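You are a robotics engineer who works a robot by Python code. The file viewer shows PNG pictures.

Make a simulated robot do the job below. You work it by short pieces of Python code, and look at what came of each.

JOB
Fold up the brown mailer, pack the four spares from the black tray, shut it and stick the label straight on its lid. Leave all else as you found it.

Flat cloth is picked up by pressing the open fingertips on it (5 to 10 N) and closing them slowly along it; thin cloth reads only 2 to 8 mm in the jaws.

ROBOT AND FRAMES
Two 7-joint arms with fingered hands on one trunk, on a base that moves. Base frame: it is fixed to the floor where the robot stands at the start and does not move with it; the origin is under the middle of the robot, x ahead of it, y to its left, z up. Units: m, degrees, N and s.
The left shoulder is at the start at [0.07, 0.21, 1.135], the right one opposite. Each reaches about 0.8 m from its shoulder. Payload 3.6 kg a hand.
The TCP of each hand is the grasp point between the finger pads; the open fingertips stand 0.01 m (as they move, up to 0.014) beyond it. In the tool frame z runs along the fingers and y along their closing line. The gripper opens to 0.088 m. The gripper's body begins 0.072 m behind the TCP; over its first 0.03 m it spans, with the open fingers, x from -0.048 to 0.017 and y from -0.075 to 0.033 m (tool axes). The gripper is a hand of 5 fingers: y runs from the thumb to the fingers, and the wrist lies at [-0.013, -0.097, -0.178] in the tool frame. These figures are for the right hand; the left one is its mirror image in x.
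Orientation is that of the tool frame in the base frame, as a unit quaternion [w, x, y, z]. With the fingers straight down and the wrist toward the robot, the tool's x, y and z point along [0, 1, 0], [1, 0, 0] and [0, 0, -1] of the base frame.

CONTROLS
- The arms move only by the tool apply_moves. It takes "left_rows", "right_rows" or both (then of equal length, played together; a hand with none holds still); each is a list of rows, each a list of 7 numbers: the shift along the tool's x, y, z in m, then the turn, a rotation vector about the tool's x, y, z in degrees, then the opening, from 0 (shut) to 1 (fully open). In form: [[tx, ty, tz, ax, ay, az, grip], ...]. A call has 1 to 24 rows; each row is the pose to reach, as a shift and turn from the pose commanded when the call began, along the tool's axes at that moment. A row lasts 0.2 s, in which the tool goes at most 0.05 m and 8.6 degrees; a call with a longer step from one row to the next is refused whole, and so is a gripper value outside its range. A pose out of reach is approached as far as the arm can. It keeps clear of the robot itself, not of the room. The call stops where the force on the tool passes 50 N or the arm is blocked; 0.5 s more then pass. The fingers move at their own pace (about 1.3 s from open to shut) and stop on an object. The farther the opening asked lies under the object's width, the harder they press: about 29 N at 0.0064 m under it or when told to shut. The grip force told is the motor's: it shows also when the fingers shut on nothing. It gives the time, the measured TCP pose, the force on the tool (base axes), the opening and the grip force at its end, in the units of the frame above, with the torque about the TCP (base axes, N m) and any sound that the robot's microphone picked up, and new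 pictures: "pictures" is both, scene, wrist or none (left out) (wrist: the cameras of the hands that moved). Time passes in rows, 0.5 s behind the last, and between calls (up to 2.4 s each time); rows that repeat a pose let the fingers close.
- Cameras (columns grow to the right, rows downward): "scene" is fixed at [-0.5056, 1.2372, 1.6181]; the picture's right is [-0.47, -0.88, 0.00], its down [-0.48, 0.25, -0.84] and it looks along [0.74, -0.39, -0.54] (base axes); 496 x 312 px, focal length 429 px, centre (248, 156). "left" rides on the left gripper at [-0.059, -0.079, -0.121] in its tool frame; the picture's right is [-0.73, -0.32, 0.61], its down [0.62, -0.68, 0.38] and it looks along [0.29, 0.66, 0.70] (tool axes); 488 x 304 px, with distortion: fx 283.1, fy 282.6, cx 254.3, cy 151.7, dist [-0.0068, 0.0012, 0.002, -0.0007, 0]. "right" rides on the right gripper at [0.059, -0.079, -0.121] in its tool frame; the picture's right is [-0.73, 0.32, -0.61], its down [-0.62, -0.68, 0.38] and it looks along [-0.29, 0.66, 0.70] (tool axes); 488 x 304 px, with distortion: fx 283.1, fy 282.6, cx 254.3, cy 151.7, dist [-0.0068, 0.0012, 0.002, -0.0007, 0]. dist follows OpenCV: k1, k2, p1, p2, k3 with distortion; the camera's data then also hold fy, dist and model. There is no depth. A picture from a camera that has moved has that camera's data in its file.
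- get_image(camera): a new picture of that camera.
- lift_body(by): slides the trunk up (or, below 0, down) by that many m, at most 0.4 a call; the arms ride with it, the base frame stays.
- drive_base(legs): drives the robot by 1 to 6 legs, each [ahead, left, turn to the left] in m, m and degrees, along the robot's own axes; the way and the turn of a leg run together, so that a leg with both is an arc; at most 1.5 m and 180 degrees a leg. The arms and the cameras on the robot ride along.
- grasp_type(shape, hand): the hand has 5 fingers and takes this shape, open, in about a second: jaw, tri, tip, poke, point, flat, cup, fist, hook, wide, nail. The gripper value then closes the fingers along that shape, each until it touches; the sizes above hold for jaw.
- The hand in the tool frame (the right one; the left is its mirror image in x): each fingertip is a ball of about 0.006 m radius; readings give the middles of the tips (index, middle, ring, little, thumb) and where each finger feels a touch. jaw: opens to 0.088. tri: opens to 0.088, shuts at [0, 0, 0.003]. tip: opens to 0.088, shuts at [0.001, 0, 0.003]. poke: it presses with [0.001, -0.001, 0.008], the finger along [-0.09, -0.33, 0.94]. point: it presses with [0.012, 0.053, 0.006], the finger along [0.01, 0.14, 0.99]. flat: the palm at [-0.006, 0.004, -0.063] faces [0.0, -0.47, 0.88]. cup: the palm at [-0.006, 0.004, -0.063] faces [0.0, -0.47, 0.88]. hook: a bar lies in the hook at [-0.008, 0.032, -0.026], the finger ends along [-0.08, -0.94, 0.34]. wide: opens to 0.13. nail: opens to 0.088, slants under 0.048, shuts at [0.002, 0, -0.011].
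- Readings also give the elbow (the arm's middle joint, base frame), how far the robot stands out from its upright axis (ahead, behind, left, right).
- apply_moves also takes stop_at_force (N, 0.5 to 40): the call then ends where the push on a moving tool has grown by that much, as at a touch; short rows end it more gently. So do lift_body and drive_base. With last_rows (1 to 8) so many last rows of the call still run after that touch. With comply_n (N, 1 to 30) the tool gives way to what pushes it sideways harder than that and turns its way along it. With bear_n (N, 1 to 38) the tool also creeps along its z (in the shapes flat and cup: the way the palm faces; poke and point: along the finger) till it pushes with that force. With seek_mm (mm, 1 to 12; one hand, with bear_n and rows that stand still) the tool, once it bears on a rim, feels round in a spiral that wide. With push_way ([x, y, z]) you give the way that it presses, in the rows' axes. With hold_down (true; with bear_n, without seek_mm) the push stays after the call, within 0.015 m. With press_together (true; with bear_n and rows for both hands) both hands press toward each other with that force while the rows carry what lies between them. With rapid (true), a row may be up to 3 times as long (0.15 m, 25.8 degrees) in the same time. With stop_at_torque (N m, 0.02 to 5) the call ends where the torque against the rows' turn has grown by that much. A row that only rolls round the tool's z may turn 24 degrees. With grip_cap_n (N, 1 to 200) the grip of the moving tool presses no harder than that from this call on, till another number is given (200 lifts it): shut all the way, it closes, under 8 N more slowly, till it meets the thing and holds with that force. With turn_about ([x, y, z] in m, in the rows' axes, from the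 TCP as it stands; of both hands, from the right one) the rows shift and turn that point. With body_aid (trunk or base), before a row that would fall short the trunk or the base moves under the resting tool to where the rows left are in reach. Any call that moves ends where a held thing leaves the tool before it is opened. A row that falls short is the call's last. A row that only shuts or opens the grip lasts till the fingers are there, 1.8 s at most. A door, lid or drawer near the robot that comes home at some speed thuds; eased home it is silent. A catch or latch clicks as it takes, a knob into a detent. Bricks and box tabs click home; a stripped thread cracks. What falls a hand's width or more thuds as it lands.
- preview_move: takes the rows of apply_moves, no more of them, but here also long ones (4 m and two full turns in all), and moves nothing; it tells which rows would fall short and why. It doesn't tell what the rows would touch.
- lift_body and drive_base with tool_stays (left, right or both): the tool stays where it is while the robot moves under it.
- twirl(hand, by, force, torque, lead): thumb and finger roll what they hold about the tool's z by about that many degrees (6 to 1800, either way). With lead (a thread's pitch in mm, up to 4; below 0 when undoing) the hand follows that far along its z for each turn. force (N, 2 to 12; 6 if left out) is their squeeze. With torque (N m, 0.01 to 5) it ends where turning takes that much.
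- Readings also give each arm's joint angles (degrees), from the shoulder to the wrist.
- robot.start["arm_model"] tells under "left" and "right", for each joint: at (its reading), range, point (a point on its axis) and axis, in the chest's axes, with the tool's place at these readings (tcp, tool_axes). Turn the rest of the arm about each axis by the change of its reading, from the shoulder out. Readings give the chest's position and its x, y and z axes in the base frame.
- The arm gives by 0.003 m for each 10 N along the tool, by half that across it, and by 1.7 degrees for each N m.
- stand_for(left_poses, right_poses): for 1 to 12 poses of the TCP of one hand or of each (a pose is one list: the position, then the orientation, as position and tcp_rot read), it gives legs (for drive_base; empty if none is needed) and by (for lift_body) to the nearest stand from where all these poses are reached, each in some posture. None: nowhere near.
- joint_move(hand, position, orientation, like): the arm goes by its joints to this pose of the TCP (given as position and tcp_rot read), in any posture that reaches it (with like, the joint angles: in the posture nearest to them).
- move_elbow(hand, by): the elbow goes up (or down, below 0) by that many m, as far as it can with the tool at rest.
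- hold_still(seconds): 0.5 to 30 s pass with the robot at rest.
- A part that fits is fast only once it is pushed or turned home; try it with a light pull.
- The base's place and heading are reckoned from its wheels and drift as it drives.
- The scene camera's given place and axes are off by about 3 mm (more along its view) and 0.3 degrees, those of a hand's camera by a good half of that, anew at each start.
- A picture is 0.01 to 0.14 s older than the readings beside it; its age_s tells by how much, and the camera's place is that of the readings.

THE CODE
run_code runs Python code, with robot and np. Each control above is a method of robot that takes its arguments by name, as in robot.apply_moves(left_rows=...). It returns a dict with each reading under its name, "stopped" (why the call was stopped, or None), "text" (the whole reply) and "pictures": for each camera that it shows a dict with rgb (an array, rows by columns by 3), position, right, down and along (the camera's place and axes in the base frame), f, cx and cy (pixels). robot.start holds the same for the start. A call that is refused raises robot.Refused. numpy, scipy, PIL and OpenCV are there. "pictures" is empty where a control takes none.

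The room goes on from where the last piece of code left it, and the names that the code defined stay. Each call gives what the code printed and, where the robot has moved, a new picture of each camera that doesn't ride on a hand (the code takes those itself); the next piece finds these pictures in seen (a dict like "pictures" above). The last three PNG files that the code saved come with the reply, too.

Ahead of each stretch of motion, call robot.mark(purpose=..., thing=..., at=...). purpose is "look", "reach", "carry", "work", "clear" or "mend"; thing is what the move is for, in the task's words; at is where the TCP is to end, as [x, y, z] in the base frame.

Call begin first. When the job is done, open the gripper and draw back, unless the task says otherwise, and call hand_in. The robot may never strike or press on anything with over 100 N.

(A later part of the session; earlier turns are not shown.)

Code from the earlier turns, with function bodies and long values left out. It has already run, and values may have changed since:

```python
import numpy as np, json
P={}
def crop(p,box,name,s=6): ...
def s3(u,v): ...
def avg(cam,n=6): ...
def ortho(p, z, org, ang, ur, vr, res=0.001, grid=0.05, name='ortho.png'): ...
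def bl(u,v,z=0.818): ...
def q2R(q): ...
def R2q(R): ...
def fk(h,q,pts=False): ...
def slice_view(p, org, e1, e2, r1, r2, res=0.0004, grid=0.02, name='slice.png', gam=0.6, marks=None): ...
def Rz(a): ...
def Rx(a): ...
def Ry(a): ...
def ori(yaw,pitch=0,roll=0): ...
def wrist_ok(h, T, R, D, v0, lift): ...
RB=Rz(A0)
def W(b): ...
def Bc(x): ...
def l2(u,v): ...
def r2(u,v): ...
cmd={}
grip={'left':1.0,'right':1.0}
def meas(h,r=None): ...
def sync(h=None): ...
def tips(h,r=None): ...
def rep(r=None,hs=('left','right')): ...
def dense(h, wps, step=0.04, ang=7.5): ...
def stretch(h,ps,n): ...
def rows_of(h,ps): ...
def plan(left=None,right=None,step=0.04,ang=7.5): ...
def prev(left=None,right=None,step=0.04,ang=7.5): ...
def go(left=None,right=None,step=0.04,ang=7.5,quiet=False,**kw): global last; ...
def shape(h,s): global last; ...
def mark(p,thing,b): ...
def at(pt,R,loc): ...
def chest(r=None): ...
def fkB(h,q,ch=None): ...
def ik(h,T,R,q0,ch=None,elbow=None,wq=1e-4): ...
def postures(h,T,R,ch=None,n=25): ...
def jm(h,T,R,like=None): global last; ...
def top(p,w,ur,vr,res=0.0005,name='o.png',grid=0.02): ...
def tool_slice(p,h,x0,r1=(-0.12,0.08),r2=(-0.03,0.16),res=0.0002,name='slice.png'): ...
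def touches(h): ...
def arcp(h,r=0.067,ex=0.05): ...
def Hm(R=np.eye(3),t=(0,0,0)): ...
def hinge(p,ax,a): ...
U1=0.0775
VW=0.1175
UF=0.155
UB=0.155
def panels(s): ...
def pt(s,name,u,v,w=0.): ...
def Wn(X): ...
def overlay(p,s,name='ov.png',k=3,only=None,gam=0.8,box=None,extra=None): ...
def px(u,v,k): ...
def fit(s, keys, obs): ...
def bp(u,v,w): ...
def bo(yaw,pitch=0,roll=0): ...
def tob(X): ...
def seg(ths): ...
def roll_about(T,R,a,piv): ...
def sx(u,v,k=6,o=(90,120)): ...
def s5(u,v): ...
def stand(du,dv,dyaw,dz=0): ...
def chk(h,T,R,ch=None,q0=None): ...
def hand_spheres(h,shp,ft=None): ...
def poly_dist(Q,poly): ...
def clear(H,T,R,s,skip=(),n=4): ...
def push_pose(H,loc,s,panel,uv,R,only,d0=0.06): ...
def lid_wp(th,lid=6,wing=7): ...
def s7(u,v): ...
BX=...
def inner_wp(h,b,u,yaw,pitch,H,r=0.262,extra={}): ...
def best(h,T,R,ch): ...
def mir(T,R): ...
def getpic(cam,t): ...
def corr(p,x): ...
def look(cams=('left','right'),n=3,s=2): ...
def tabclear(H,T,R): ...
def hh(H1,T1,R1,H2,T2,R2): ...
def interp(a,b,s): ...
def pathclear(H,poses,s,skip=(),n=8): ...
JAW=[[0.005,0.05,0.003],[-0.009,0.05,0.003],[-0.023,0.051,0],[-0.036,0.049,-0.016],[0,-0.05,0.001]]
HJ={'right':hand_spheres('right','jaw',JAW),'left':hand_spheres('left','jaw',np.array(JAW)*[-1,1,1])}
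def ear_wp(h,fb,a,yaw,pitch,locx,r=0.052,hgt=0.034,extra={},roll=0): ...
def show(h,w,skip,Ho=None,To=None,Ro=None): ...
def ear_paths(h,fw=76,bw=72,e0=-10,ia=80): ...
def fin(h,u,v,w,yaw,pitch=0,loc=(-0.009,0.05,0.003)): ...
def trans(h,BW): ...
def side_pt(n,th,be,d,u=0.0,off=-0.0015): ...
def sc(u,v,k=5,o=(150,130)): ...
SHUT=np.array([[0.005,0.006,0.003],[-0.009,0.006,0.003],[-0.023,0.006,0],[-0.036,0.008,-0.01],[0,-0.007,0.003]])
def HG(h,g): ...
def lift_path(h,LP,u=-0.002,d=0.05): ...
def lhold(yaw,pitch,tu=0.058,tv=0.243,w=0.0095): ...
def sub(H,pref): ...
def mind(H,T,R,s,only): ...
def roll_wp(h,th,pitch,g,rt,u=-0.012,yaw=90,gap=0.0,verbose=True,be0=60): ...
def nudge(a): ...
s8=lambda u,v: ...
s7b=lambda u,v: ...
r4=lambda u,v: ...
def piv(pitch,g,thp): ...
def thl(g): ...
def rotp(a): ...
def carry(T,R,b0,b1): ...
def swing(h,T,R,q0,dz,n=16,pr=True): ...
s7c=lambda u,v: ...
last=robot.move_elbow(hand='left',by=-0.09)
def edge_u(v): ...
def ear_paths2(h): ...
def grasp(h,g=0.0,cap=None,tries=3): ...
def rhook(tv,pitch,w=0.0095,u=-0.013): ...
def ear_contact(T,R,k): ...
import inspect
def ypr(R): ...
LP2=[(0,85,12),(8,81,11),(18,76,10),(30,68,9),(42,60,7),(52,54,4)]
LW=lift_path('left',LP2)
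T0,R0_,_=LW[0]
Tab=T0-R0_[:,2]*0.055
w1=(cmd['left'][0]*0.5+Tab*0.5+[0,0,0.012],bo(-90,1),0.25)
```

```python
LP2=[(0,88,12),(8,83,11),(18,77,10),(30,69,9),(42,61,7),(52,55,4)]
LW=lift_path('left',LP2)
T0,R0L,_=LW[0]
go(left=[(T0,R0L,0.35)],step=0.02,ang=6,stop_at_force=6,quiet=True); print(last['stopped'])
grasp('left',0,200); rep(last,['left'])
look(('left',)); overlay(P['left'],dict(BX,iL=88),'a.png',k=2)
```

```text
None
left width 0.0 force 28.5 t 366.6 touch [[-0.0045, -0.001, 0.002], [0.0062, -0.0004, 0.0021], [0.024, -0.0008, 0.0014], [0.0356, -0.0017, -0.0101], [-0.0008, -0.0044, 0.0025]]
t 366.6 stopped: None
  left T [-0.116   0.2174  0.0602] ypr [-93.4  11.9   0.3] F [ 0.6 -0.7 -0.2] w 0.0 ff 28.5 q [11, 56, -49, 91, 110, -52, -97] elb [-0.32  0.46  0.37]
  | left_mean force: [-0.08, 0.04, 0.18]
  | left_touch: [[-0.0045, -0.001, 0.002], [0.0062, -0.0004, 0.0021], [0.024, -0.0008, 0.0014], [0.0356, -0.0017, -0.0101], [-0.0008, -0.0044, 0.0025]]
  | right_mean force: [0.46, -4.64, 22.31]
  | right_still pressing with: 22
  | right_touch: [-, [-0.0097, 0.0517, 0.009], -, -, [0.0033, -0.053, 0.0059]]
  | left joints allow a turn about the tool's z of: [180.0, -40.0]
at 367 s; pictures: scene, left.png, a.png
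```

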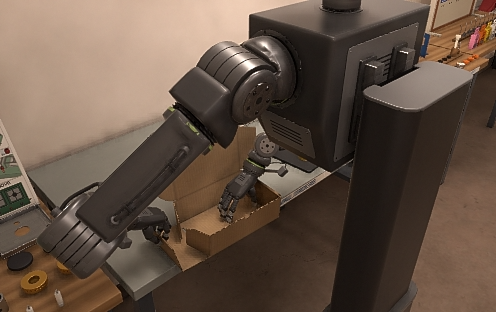

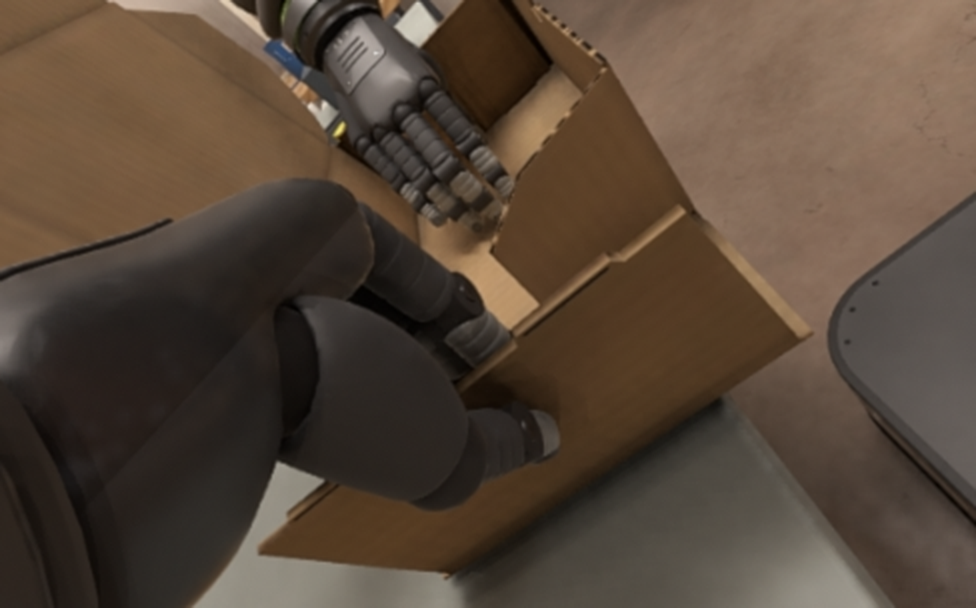

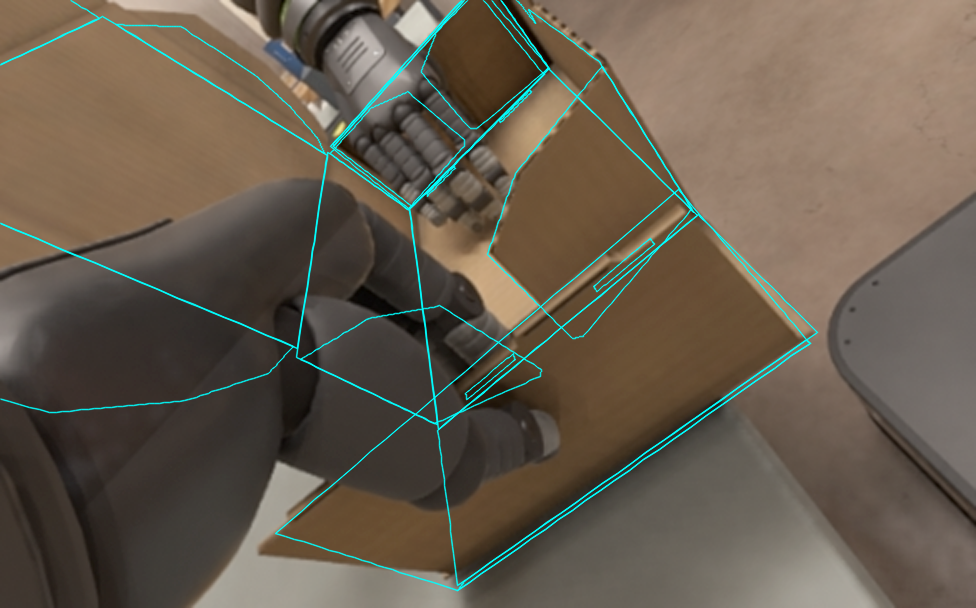

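```python
sB=dict(BX,iL=88)
RH=[cmd['right'],rhook(-0.085,5,0.035,u=-0.008),rhook(-0.02,16,0.06),rhook(0.04,22,0.068),rhook(0.078,22,0.06),rhook(0.078,21,0.04),rhook(0.073,20,0.022),rhook(0.06,20,0.014),rhook(0.04,20,0.0115)]
pathclear(HJ['right'],RH,sB)
for T,R in RH[1:]:
    print(tob(T).round(3),hh(HG('left',0.0),*cmd['left'],HJ['right'],T,R),[ (k,)+mind(HJ['right'],T,R,sB,(k,))[0:3:2] for k in ('efL','ebL','front','back','lid','iL')])
prev(right=RH[1:],step=0.03)
```

```text
seg 0 (-0.0065, 'base', 'th_1.0', [-0.003, -0.094, -0.002]) tab (-0.0058, 'th_1.0')
  seg 1 (0.0146, 'iR', 'th_0.7', [-0.009, -0.223, -0.027]) tab (0.0285, 'th_1.0')
  seg 2 (0.0246, 'efL', 'f0_1.0', [-0.17, 0.184, 0.016]) tab (0.0535, 'th_1.0')
  seg 3 (0.0227, 'efL', 'f0_1.0', [-0.17, 0.192, -0.004]) tab (0.0535, 'th_1.0')
  seg 4 (0.0173, 'efL', 'f0_0.9', [-0.15, 0.197, -0.022]) tab (0.0335, 'th_1.0')
  seg 5 (0.0017, 'efL', 'f0_0.6', [-0.146, 0.191, -0.008]) tab (0.0155, 'th_1.0')
  seg 6 (-0.0066, 'efL', 'f0_0.8', [-0.131, 0.187, -0.002]) tab (0.0075, 'th_1.0')
  seg 7 (-0.0066, 'efL', 'f0_0.8', [-0.131, 0.187, -0.002]) tab (0.005, 'th_1.0')
[-0.008 -0.035  0.04 ] (0.1534, 'f1_0.5', 'f1_0.6') [('efL', 0.1141, 'f0_1.0'), ('ebL', 0.1112, 'f3_1.0'), ('front', 0.0614, 'th_0.3'), ('back', 0.0464, 'f3_1.0'), ('lid', 0.0467, 'f3_0.6'), ('iL', 0.1821, 'f1_0.8')]
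[-0.013  0.028  0.075] (0.0923, 'f1_0.5', 'f2_1.0') [('efL', 0.0561, 'f0_1.0'), ('ebL', 0.0586, 'f2_1.0'), ('front', 0.0605, 'f0_1.0'), ('back', 0.057, 'f3_1.0'), ('lid', 0.0529, 'wrist'), ('iL', 0.1235, 'f2_1.0')]
[-0.013  0.086  0.088] (0.0368, 'f1_0.4', 'f2_1.0') [('efL', 0.0248, 'f0_1.0'), ('ebL', 0.0315, 'f2_1.0'), ('front', 0.0616, 'th_0.8'), ('back', 0.0656, 'f3_1.0'), ('lid', 0.0525, 'wrist'), ('iL', 0.0694, 'f0_1.0')]
[-0.013  0.124  0.08 ] (-0.0008, 'f1_0.5', 'f2_1.0') [('efL', 0.0302, 'f0_1.0'), ('ebL', 0.0343, 'f2_1.0'), ('front', 0.0609, 'th_0.8'), ('back', 0.0752, 'f3_1.0'), ('lid', 0.0515, 'wrist'), ('iL', 0.0307, 'f1_1.0')]
[-0.013  0.124  0.059] (0.0021, 'f1_0.5', 'f2_0.9') [('efL', 0.0173, 'f0_0.9'), ('ebL', 0.0215, 'f2_1.0'), ('front', 0.0481, 'cam'), ('back', 0.066, 'f3_0.2'), ('lid', 0.0493, 'wrist'), ('iL', 0.0277, 'f1_1.0')]
[-0.013  0.12   0.04 ] (0.0115, 'f1_0.5', 'f1_0.6') [('efL', 0.0017, 'f0_0.6'), ('ebL', 0.0086, 'f3_0.9'), ('front', 0.0315, 'cam'), ('back', 0.0562, 'f3_0.2'), ('lid', 0.0474, 'wrist'), ('iL', 0.0315, 'f0_1.0')]
[-0.013  0.107  0.032] (0.0256, 'f1_0.6', 'f1_0.6') [('efL', -0.0066, 'f0_0.8'), ('ebL', -0.0063, 'f3_0.9'), ('front', 0.0232, 'cam'), ('back', 0.0525, 'f3_0.4'), ('lid', 0.0464, 'wrist'), ('iL', 0.0442, 'f1_1.0')]
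[-0.013  0.087  0.03 ] (0.0446, 'f1_0.5', 'f1_0.6') [('efL', 0.0005, 'f0_1.0'), ('ebL', 0.003, 'f2_1.0'), ('front', 0.0208, 'cam'), ('back', 0.0516, 'f3_0.8'), ('lid', 0.0461, 'wrist'), ('iL', 0.0641, 'f0_1.0')]
13 rows; every row is in reach
right fingertips at the last pose, as now bent (base frame): [[0.277, 0.984, 0.859], [0.29, 0.989, 0.858], [0.304, 0.991, 0.86], [0.319, 0.989, 0.875], [0.303, 0.895, 0.828]]
at 369 s; pictures: scene
```

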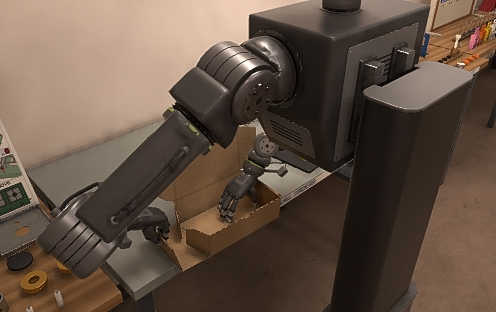

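```python
RH=[cmd['right'],rhook(-0.082,5,0.03,u=-0.008),rhook(-0.02,16,0.052),rhook(0.035,22,0.06),rhook(0.062,21,0.052),rhook(0.067,20,0.035),rhook(0.062,20,0.02),rhook(0.042,20,0.0125)]
for T,R in RH[1:]:
    print(tob(T).round(3),hh(HG('left',0.0),*cmd['left'],HJ['right'],T,R),[ (k,)+mind(HJ['right'],T,R,sB,(k,))[0:3:2] for k in ('efL','ebL','front')])
Tp=cmd['left'][0]+[0,0,-0.004]
mark('work','mailer left wall (hold down)',Tp)
go(left=[(Tp,cmd['left'][1],0.0)],step=0.001,stop_at_force=4,quiet=True); rep(last,['left'])
```

```text
[-0.008 -0.032  0.035] (0.1512, 'f1_0.5', 'f1_0.6') [('efL', 0.1112, 'f0_1.0'), ('ebL', 0.1083, 'f3_1.0'), ('front', 0.0565, 'cam')]
[-0.013  0.028  0.067] (0.093, 'f1_0.5', 'f2_1.0') [('efL', 0.0557, 'f0_1.0'), ('ebL', 0.0577, 'f2_1.0'), ('front', 0.0598, 'f0_1.0')]
[-0.013  0.081  0.08 ] (0.041, 'f1_0.5', 'f2_1.0') [('efL', 0.0192, 'f0_1.0'), ('ebL', 0.0258, 'f2_1.0'), ('front', 0.0609, 'th_0.8')]
[-0.013  0.108  0.071] (0.0136, 'f1_0.5', 'f2_1.0') [('efL', 0.0127, 'f0_1.0'), ('ebL', 0.0181, 'f2_1.0'), ('front', 0.0593, 'cam')]
[-0.013  0.114  0.053] (0.0133, 'f1_0.5', 'f1_0.8') [('efL', 0.0052, 'f0_0.9'), ('ebL', 0.0097, 'f2_1.0'), ('front', 0.0439, 'cam')]
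[-0.013  0.109  0.038] (0.0217, 'f1_0.5', 'f1_0.6') [('efL', -0.0062, 'f0_0.8'), ('ebL', -0.0007, 'f3_0.9'), ('front', 0.0291, 'cam')]
[-0.013  0.089  0.031] (0.0424, 'f1_0.5', 'f1_0.6') [('efL', -0.0013, 'f0_1.0'), ('ebL', 0.0012, 'f2_1.0'), ('front', 0.0218, 'cam')]
t 369.9 stopped: None
  left T [-0.1165  0.2166  0.0569] ypr [-93.7  12.    0.2] F [-0.3  2.1  0.9] w 0.0 ff 30.0 q [12, 56, -49, 90, 110, -52, -98] elb [-0.32  0.45  0.37]
  | left_touch: [[-0.0054, -0.0013, 0.0028], [0.0105, -0.0009, 0.0024], [0.0227, -0.0009, 0.0001], [0.0359, -0.0014, -0.0095], [0.0, -0.0039, 0.002]]
  | right_still pressing with: 22
  | right_touch: [-, [-0.009, 0.0518, 0.0091], -, -, [0.0021, -0.0529, 0.0073]]
  | left joints allow a turn about the tool's z of: [190.0, -40.0]
at 370 s; pictures: scene
```

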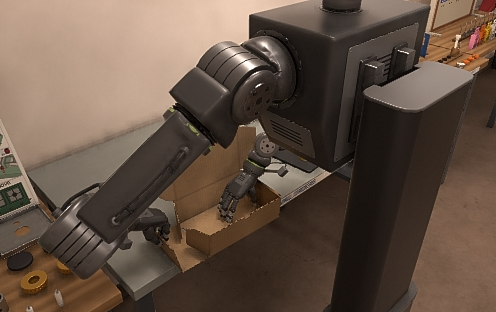

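```python
Tp=cmd['left'][0]+[0,0.001,-0.004]
go(left=[(Tp,cmd['left'][1],0.0)],step=0.001,stop_at_force=4,quiet=True); rep(last,['left'])
if (np.array(last['left_ft_force'])@RB)[2]>2.5:
    mark('work','mailer left ears',RH[-1][0])
    go(right=[p+(1.0,) for p in RH[1:5]]+[RH[5]+(1.0,0.01),RH[6]+(1.0,0.01),RH[7]+(1.0,0.008)],step=0.03,ang=6)
    look(('left','right','scene')); overlay(P['right'],dict(sB,efL=103,ebL=97),'a.png',k=2)
```

```text
t 373.4 stopped: stopped in row 5 (left hand): the force on the tool changed by as much as was asked; the commanded pose now lies on the row's line, as far along as the tool got
  left T [-0.1163  0.2165  0.0571] ypr [-93.7  11.8   0.4] F [-0.1  1.5  0.7] w 0.0 ff 29.2 q [11, 56, -49, 90, 109, -52, -98] elb [-0.32  0.45  0.37]
  | left_touch: [[-0.0049, -0.0012, 0.0026], [0.0087, -0.0011, 0.0027], [0.0218, -0.0008, -0.0004], [0.0362, -0.0009, -0.0102], [0.0001, -0.0044, 0.0015]]
  | right_still pressing with: 22
  | right_touch: [-, [-0.0096, 0.0528, 0.008], -, -, [0.0034, -0.0528, 0.0065]]
  | left joints allow a turn about the tool's z of: [190.0, -40.0]
  | stopped in row 5 (left hand): the force on the tool changed by as much as was asked; the commanded pose now lies on the row's line, as far along as the tool got
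at 373 s; pictures: scene
```

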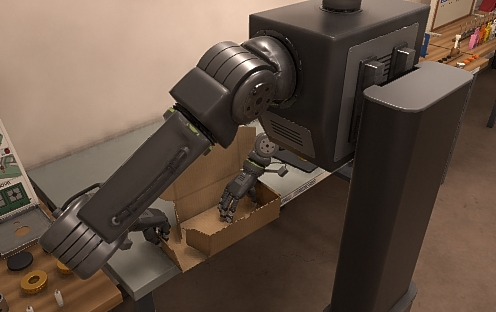

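```python
def press(h,n,g=None,rows=3,hold=True,way=(0,0,-1),quiet=False):
    global last
    g=grip[h] if g is None else g
    pw=[float(x) for x in cmd[h][1].T@np.array(way,float)]
    kw=dict(hold_down=True) if hold else {}
    last=robot.apply_moves(**{h+'_rows':[[0,0,0,0,0,0,float(g)]]*rows},bear_n=n,push_way=pw,**kw)
    T,R=meas(h); F=np.array(last[h+'_ft_force'])@RB; Ft=R.T@F
    cmd[h]=(T-R@(Ft*np.array([0.00015,0.00015,0.0003])),R); grip[h]=g
    if not quiet: rep(last,[h])
    return last
press('left',5,0.0)
if (np.array(last['left_ft_force'])@RB)[2]>2.5:
    mark('work','mailer left ears',RH[-1][0])
    go(right=[p+(1.0,) for p in RH[1:5]]+[RH[5]+(1.0,0.01),RH[6]+(1.0,0.01),RH[7]+(1.0,0.008)],step=0.03,ang=6)
    look(('left','right','scene')); overlay(P['right'],dict(sB,efL=103,ebL=97),'a.png',k=2)
```

```text
t 376.2 stopped: None
  left T [-0.1168  0.2166  0.0567] ypr [-93.8  11.8   0.3] F [-2.6  2.4  4.6] w 0.0 ff 29.0 q [11, 56, -49, 90, 109, -52, -98] elb [-0.32  0.45  0.37]
  | left_mean force: [-2.49, 1.71, 3.21]
  | left_still pressing with: 5
  | left_touch: [[-0.0042, -0.0011, 0.0032], [0.0104, -0.0002, 0.0025], [0.0229, -0.0014, 0.0003], [0.0369, -0.0009, -0.0097], [-0.0001, -0.0038, 0.002]]
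  | right_mean force: [1.52, -5.14, 21.22]
  | right_still pressing with: 22
  | right_touch: [-, [-0.0105, 0.0527, 0.0093], -, -, [0.0031, -0.0531, 0.0059]]
  | left joints allow a turn about the tool's z of: [190.0, -40.0]
t 379.9 stopped: None
  left T [-0.1141  0.2174  0.0552] ypr [-93.   12.3   0.4] F [ 0.6 -0.2  5.7] w 0.0 ff 29.1 q [11, 56, -49, 90, 110, -51, -98] elb [-0.32  0.45  0.36]
  right T [-0.1337  0.0984  0.0266] ypr [87.3 18.5  0.6] F [0.7 0.5 2.7] w 0.0855 ff 0.1 q [23, 18, -74, 81, 78, -28, -60] elb [-0.27 -0.28  0.28]
  | left_still pressing with: 5
  | left_touch: [[-0.0065, 0.0019, 0.0036], [0.0059, 0.0003, 0.0044], [0.0224, -0.0037, -0.0012], -, [-0.0008, -0.0023, 0.0014]]
  | right_touch: [[0.0083, 0.0268, -0.0446], -, -, -, -]
  | right joints allow a turn about the tool's z of: [60.0, -180.0]
at 380 s; pictures: scene, right.png, scene.png, a.png
```

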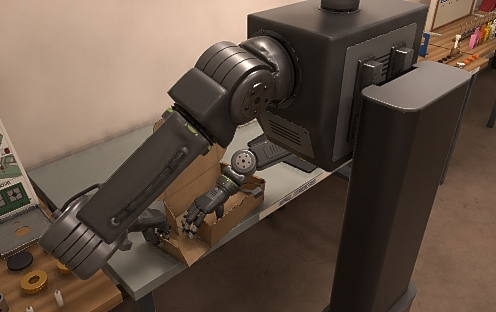

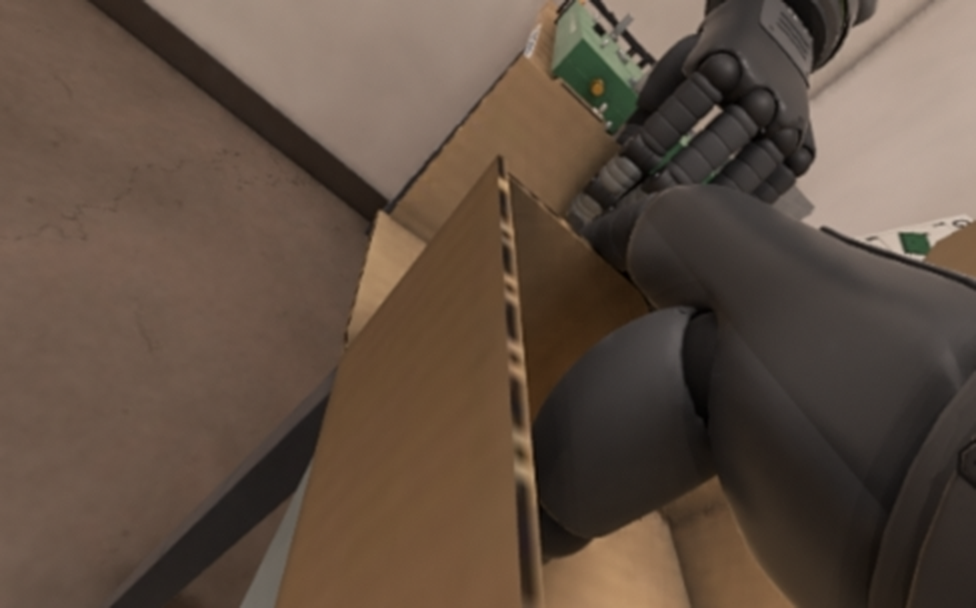

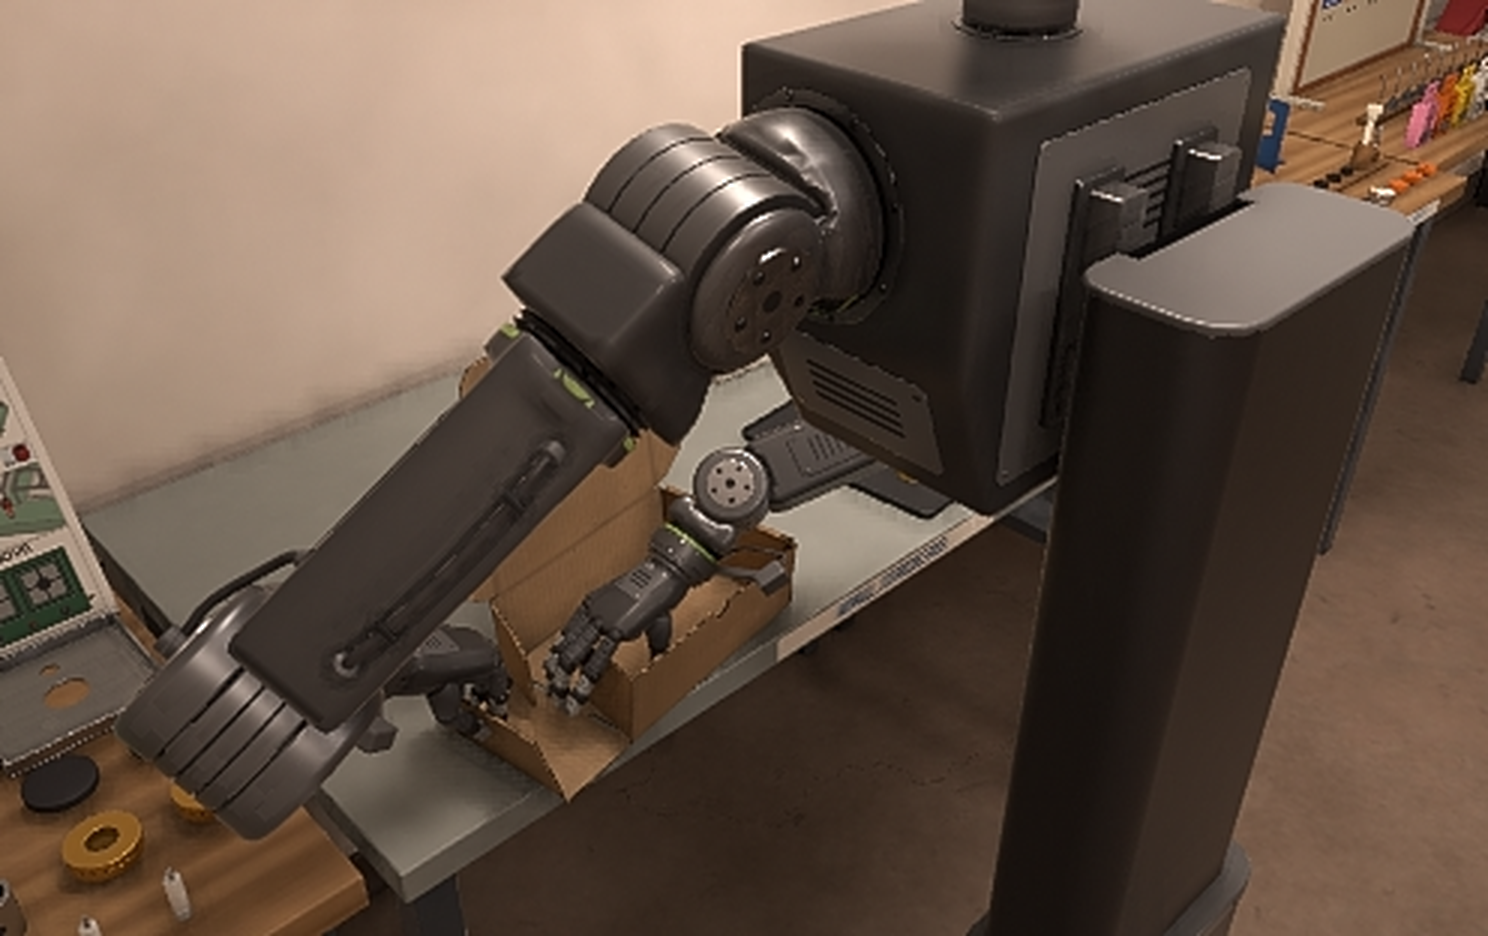

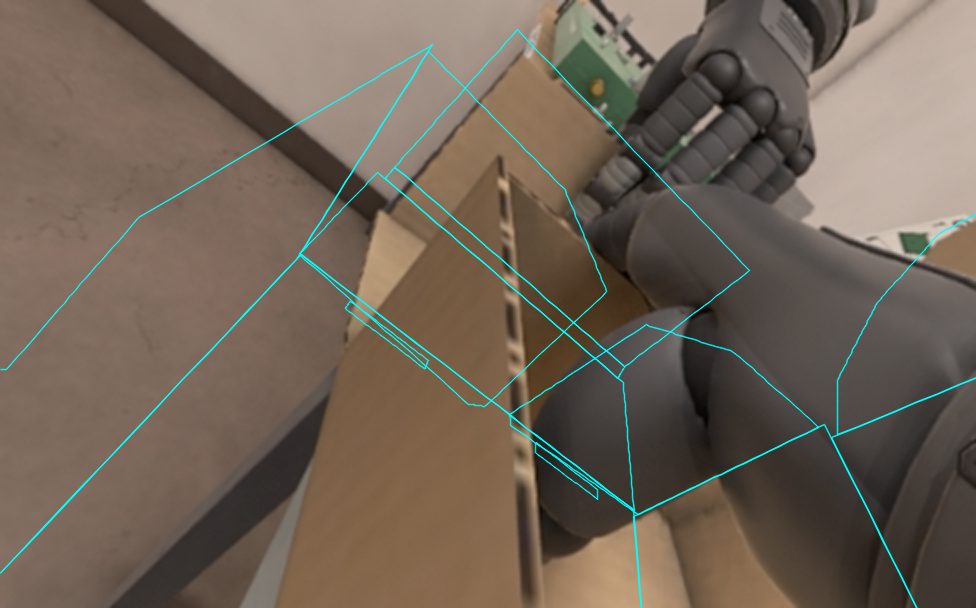

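```python
def rotabout(s,d,c):
    c=np.array([c[0],c[1],0]); o=c+Rz(d)@(np.array([s['u'],s['v'],0])-c)
    return dict(s,u=o[0],v=o[1],yaw=s['yaw']+d)
s1=rotabout(dict(BX,iL=80,efL=95),12,(-0.114,0.217)); print(s1)
overlay(P['left'],s1,'a.png',k=2); overlay(P['right'],s1,'b.png',k=2); overlay(P['scene'],s1,'c.png',k=6,box=(130,140,290,280))
```

```text
{'u': np.float64(-0.08124511197909978), 'v': np.float64(0.013360103833413156), 'yaw': 9.1137, 'front': 85, 'efL': 95, 'efR': 90, 'back': 87, 'lid': -4, 'wR': 0, 'iR': 180, 'ebR': 90, 'oR': 90, 'ebL': 69, 'iL': 80}
at 380 s; pictures: a.png, b.png, c.png
```

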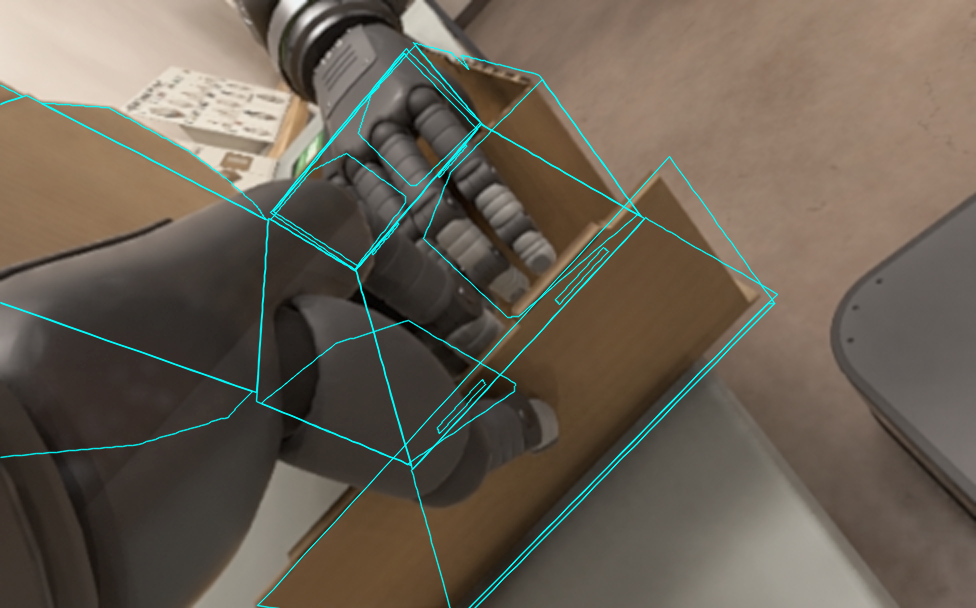

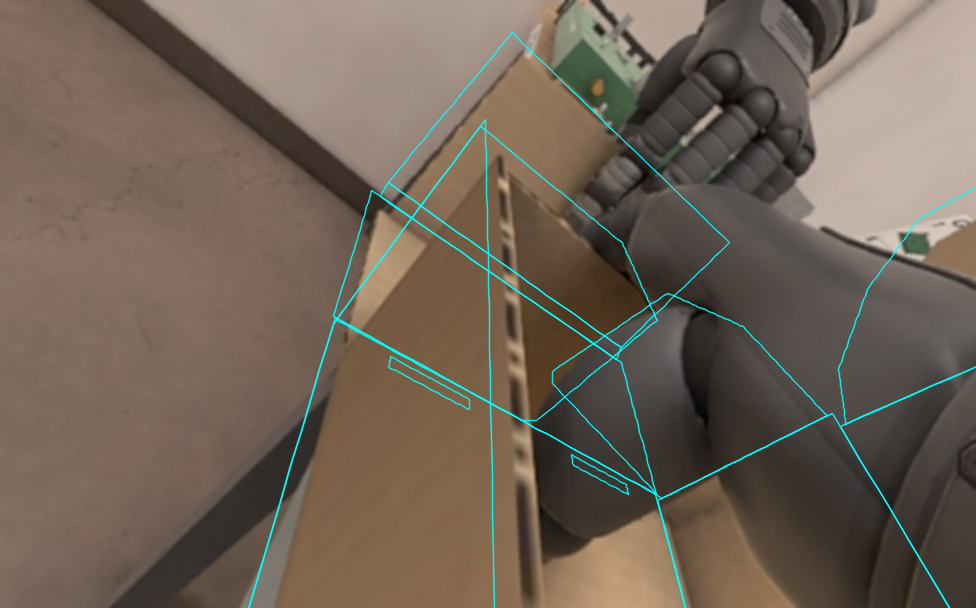

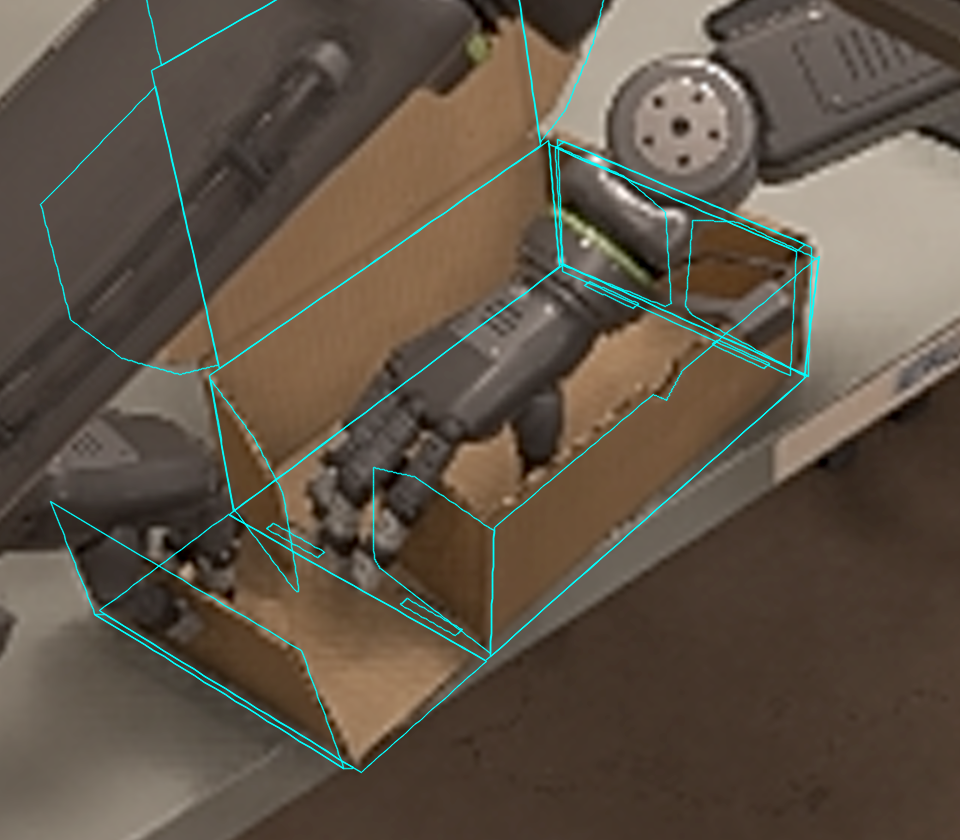

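```python
S_,L_,R_=P['scene'],P['left'],P['right']; o=(130,140)
obs=[(S_,sc(355,765,6,o),'oL',(-0.078,0.1985)),(S_,sc(495,512,6,o),'front',(-UF,VW)),(S_,sc(812,240,6,o),'front',(-UF,-VW)),(S_,sc(805,368,6,o),'front',(-U1,-VW,-0.003)),
(S_,sc(548,130,6,o),'back',(UB,-VW)),(S_,sc(210,362,6,o),'back',(UB,VW)),(S_,sc(305,653,6,o),'iL',(-0.072,0.2815)),
(L_,px(760,298,2),'oL',(-0.078,0.1985)),(L_,px(660,175,2),'iL',(-0.072,0.2815)),(L_,px(537,78,2),'front',(-UF,VW)),
(R_,px(500,157,2),'front',(-UF,VW,-0.0015)),(R_,px(378,212,2),'oL',(-0.078,0.1985)),(R_,px(522,55,2),'iL',(-0.072,0.2815)),(R_,px(346,347,2),'front',(-U1,VW,-0.003)),
(R_,px(527,520,2),'front',(-UF,VW,-0.0015),(-UF,0.02,-0.0015))]
s2=fit(s1,['u','v','w','yaw','roll','tilt','front','back','oL','iL'],obs)
overlay(P['left'],s2,'a.png',k=2); overlay(P['right'],s2,'b.png',k=2); overlay(P['scene'],s2,'c.png',k=6,box=(130,140,290,280))
```

```text
{'u': -0.0696, 'v': 0.0113, 'w': -0.0012, 'yaw': 10.7539, 'roll': 0.4731, 'tilt': -0.6425, 'front': 84.0224, 'back': 91.4789, 'oL': -1.7839, 'iL': 79.0949} res [ 1.1 -0.6 -0.1  0.4 -1.2  0.9 -2.3  0.1 -1.4  0.8  0.3  1.4 -0.9 -0.9
 -2.9  2.3 -1.8  1.3 -6.8  4.5 -2.3 -4.6 -0.5 -0.8 -4.1 -2.6 -2.7  0.8
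 -0.4]
at 380 s; pictures: a.png, b.png, c.png
```

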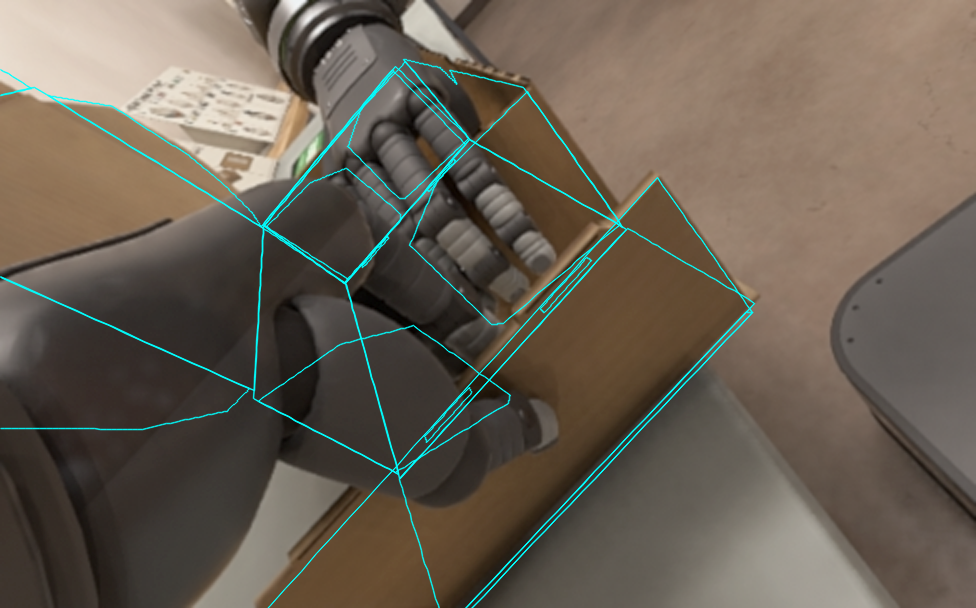

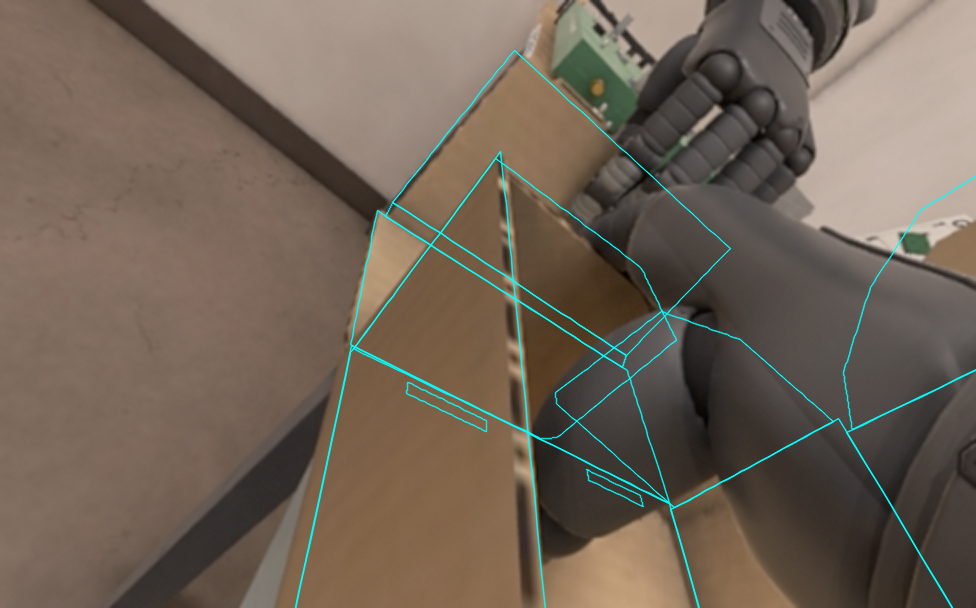

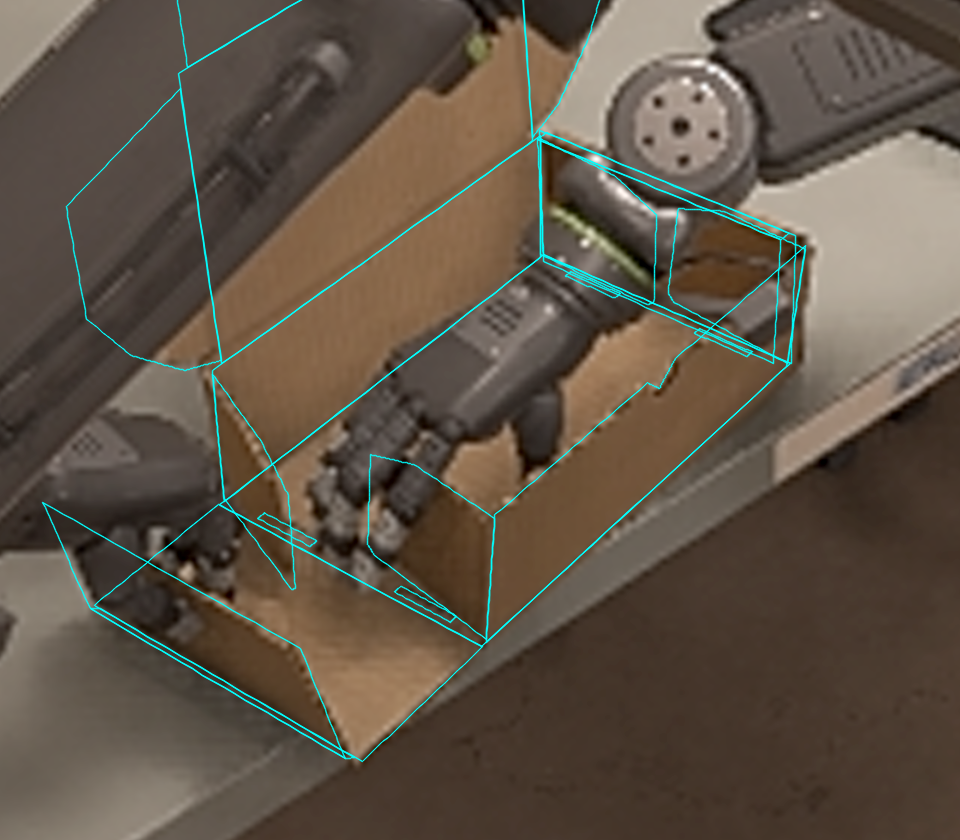

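```python
s2=fit(dict(s1,w=0),['u','v','yaw','front','back','iL'],obs)
BX.update(u=s2['u'],v=s2['v'],yaw=s2['yaw'],front=s2['front'],back=90,iL=s2['iL'])
print('R tips',tob(tips('right')).round(3).tolist()); print('L tips',tob(tips('left')).round(3).tolist())
sB=dict(BX)
TL,RL=meas('left')
RH=[meas('right'),rhook(0.056,20,0.016,u=-0.046),rhook(0.066,20,0.024,u=-0.032),rhook(0.067,20,0.026,u=-0.013),rhook(0.06,20,0.018),rhook(0.042,20,0.0125)]
RH[1]=(RH[1][0],bo(82,20)); RH[2]=(RH[2][0],bo(87,20))
for T,R in RH:
    print(tob(T).round(3),hh(HG('left',0.0),TL,RL,HJ['right'],T,R),[ (k,)+mind(HJ['right'],T,R,sB,(k,))[0:3:2] for k in ('efL','ebL','front')], ear_contact(T,R,'efL'),ear_contact(T,R,'ebL'))
prev(right=RH[1:],step=0.02)
```

```text
{'u': -0.0707, 'v': 0.0098, 'yaw': 10.3535, 'front': 83.228, 'back': 90.8237, 'iL': 75.0779} res [ 1.2 -1.6  0.1  0.2 -0.4  0.3 -1.5 -0.5 -1.1  0.3  0.3  1.2 -2.1 -0.9
 -5.4 -0.4 -1.9  1.8 -7.   2.7 -2.1 -7.3  1.3 -2.7 -1.7 -4.8 -2.8  0.2
  0.9]
R tips [[-0.04, 0.147, 0.041], [-0.026, 0.143, 0.039], [-0.013, 0.14, 0.042], [-0.0, 0.131, 0.057], [-0.057, 0.052, 0.009]]
L tips [[-0.012, 0.208, 0.052], [0.0, 0.208, 0.053], [0.017, 0.206, 0.056], [0.03, 0.207, 0.066], [-0.006, 0.218, 0.054]]
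[-0.046  0.098  0.027] (0.0429, 'f1_0.5', 'f1_0.6') [('efL', -0.0066, 'f1_0.8'), ('ebL', 0.0108, 'f3_1.0'), ('front', 0.0106, 'th_0.3')] (np.float64(110.0), 'f0_0.2', [-0.154, 0.155, -0.01]) None
[-0.046  0.103  0.034] (0.0373, 'f1_0.6', 'f2_0.9') [('efL', -0.0069, 'f0_0.6'), ('ebL', 0.009, 'f3_1.0'), ('front', 0.0157, 'th_0.3')] (np.float64(95.0), 'f0_0.4', [-0.155, 0.155, -0.009]) None
[-0.032  0.113  0.042] (0.0209, 'f1_0.6', 'f2_0.9') [('efL', -0.0024, 'f0_0.6'), ('ebL', 0.006, 'f3_1.0'), ('front', 0.0336, 'cam')] (np.float64(71.0), 'f0_0.6', [-0.148, 0.174, -0.009]) None
[-0.013  0.114  0.044] (0.0154, 'f1_0.5', 'f1_0.8') [('efL', -0.0017, 'f0_0.8'), ('ebL', 0.0075, 'f2_0.9'), ('front', 0.0357, 'cam')] (np.float64(70.0), 'f0_0.8', [-0.14, 0.192, -0.008]) None
[-0.013  0.107  0.036] (0.0244, 'f1_0.5', 'f1_0.6') [('efL', -0.0066, 'f0_0.8'), ('ebL', -0.0018, 'f3_0.9'), ('front', 0.028, 'cam')] (np.float64(82.0), 'f0_0.5', [-0.147, 0.187, -0.006]) (np.float64(72.0), 'f3_0.9', [0.149, 0.177, -0.007])
[-0.013  0.089  0.031] (0.0431, 'f1_0.5', 'f1_0.6') [('efL', -0.0009, 'f0_1.0'), ('ebL', 0.0004, 'f2_1.0'), ('front', 0.0227, 'cam')] (np.float64(102.0), 'f0_0.4', [-0.148, 0.186, -0.005]) (np.float64(96.0), 'f3_0.8', [0.15, 0.171, -0.009])
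5 rows; every row is in reach
right fingertips at the last pose, as now bent (base frame): [[0.299, 0.986, 0.86], [0.313, 0.993, 0.859], [0.325, 0.999, 0.86], [0.34, 0.999, 0.876], [0.346, 0.904, 0.829]]
at 380 s; pictures: scene
```

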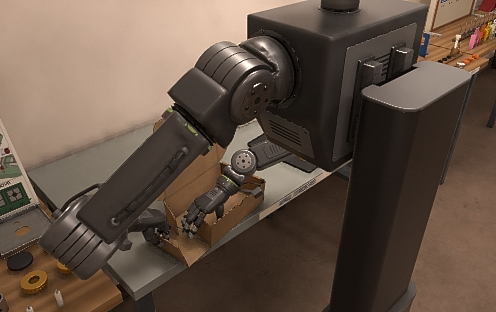

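```python
mark('mend','mailer left ears',RH[-1][0])
go(right=[RH[1]+(1.0,),RH[2]+(1.0,),RH[3]+(1.0,),RH[4]+(1.0,0.008),RH[5]+(1.0,0.008)],step=0.012,ang=4)
look(('left','right','scene')); s_=dict(BX,efL=102,ebL=96); overlay(P['right'],s_,'b.png',k=2); overlay(P['scene'],s_,'c.png',k=6,box=(130,140,290,280)); overlay(P['left'],s_,'a.png',k=2)
```

```text
t 382.7 stopped: None
  left T [-0.1143  0.2173  0.0553] ypr [-92.9  12.2   0.3] F [2.  0.4 5.1] w 0.0 ff 29.1 q [11, 55, -49, 90, 110, -52, -98] elb [-0.32  0.45  0.36]
  right T [-0.1003  0.0928  0.0273] ypr [1.004e+02 1.870e+01 1.000e-01] F [-2.  -0.3  7.5] w 0.0876 ff 0.0 q [29, 12, -69, 67, 95, -45, -85] elb [-0.24 -0.25  0.29]
  | left_still pressing with: 5
  | left_touch: [[-0.0053, 0.0023, 0.0041], [0.0057, 0.0005, 0.0041], [0.0225, -0.0033, -0.0007], -, [-0.0004, -0.0027, 0.0014]]
  | right_touch: [[0.0113, 0.029, -0.0361], -, -, [-0.0397, 0.0305, -0.0373], -]
  | right joints allow a turn about the tool's z of: [90.0, -90.0]
at 383 s; pictures: scene, b.png, c.png, a.png
```

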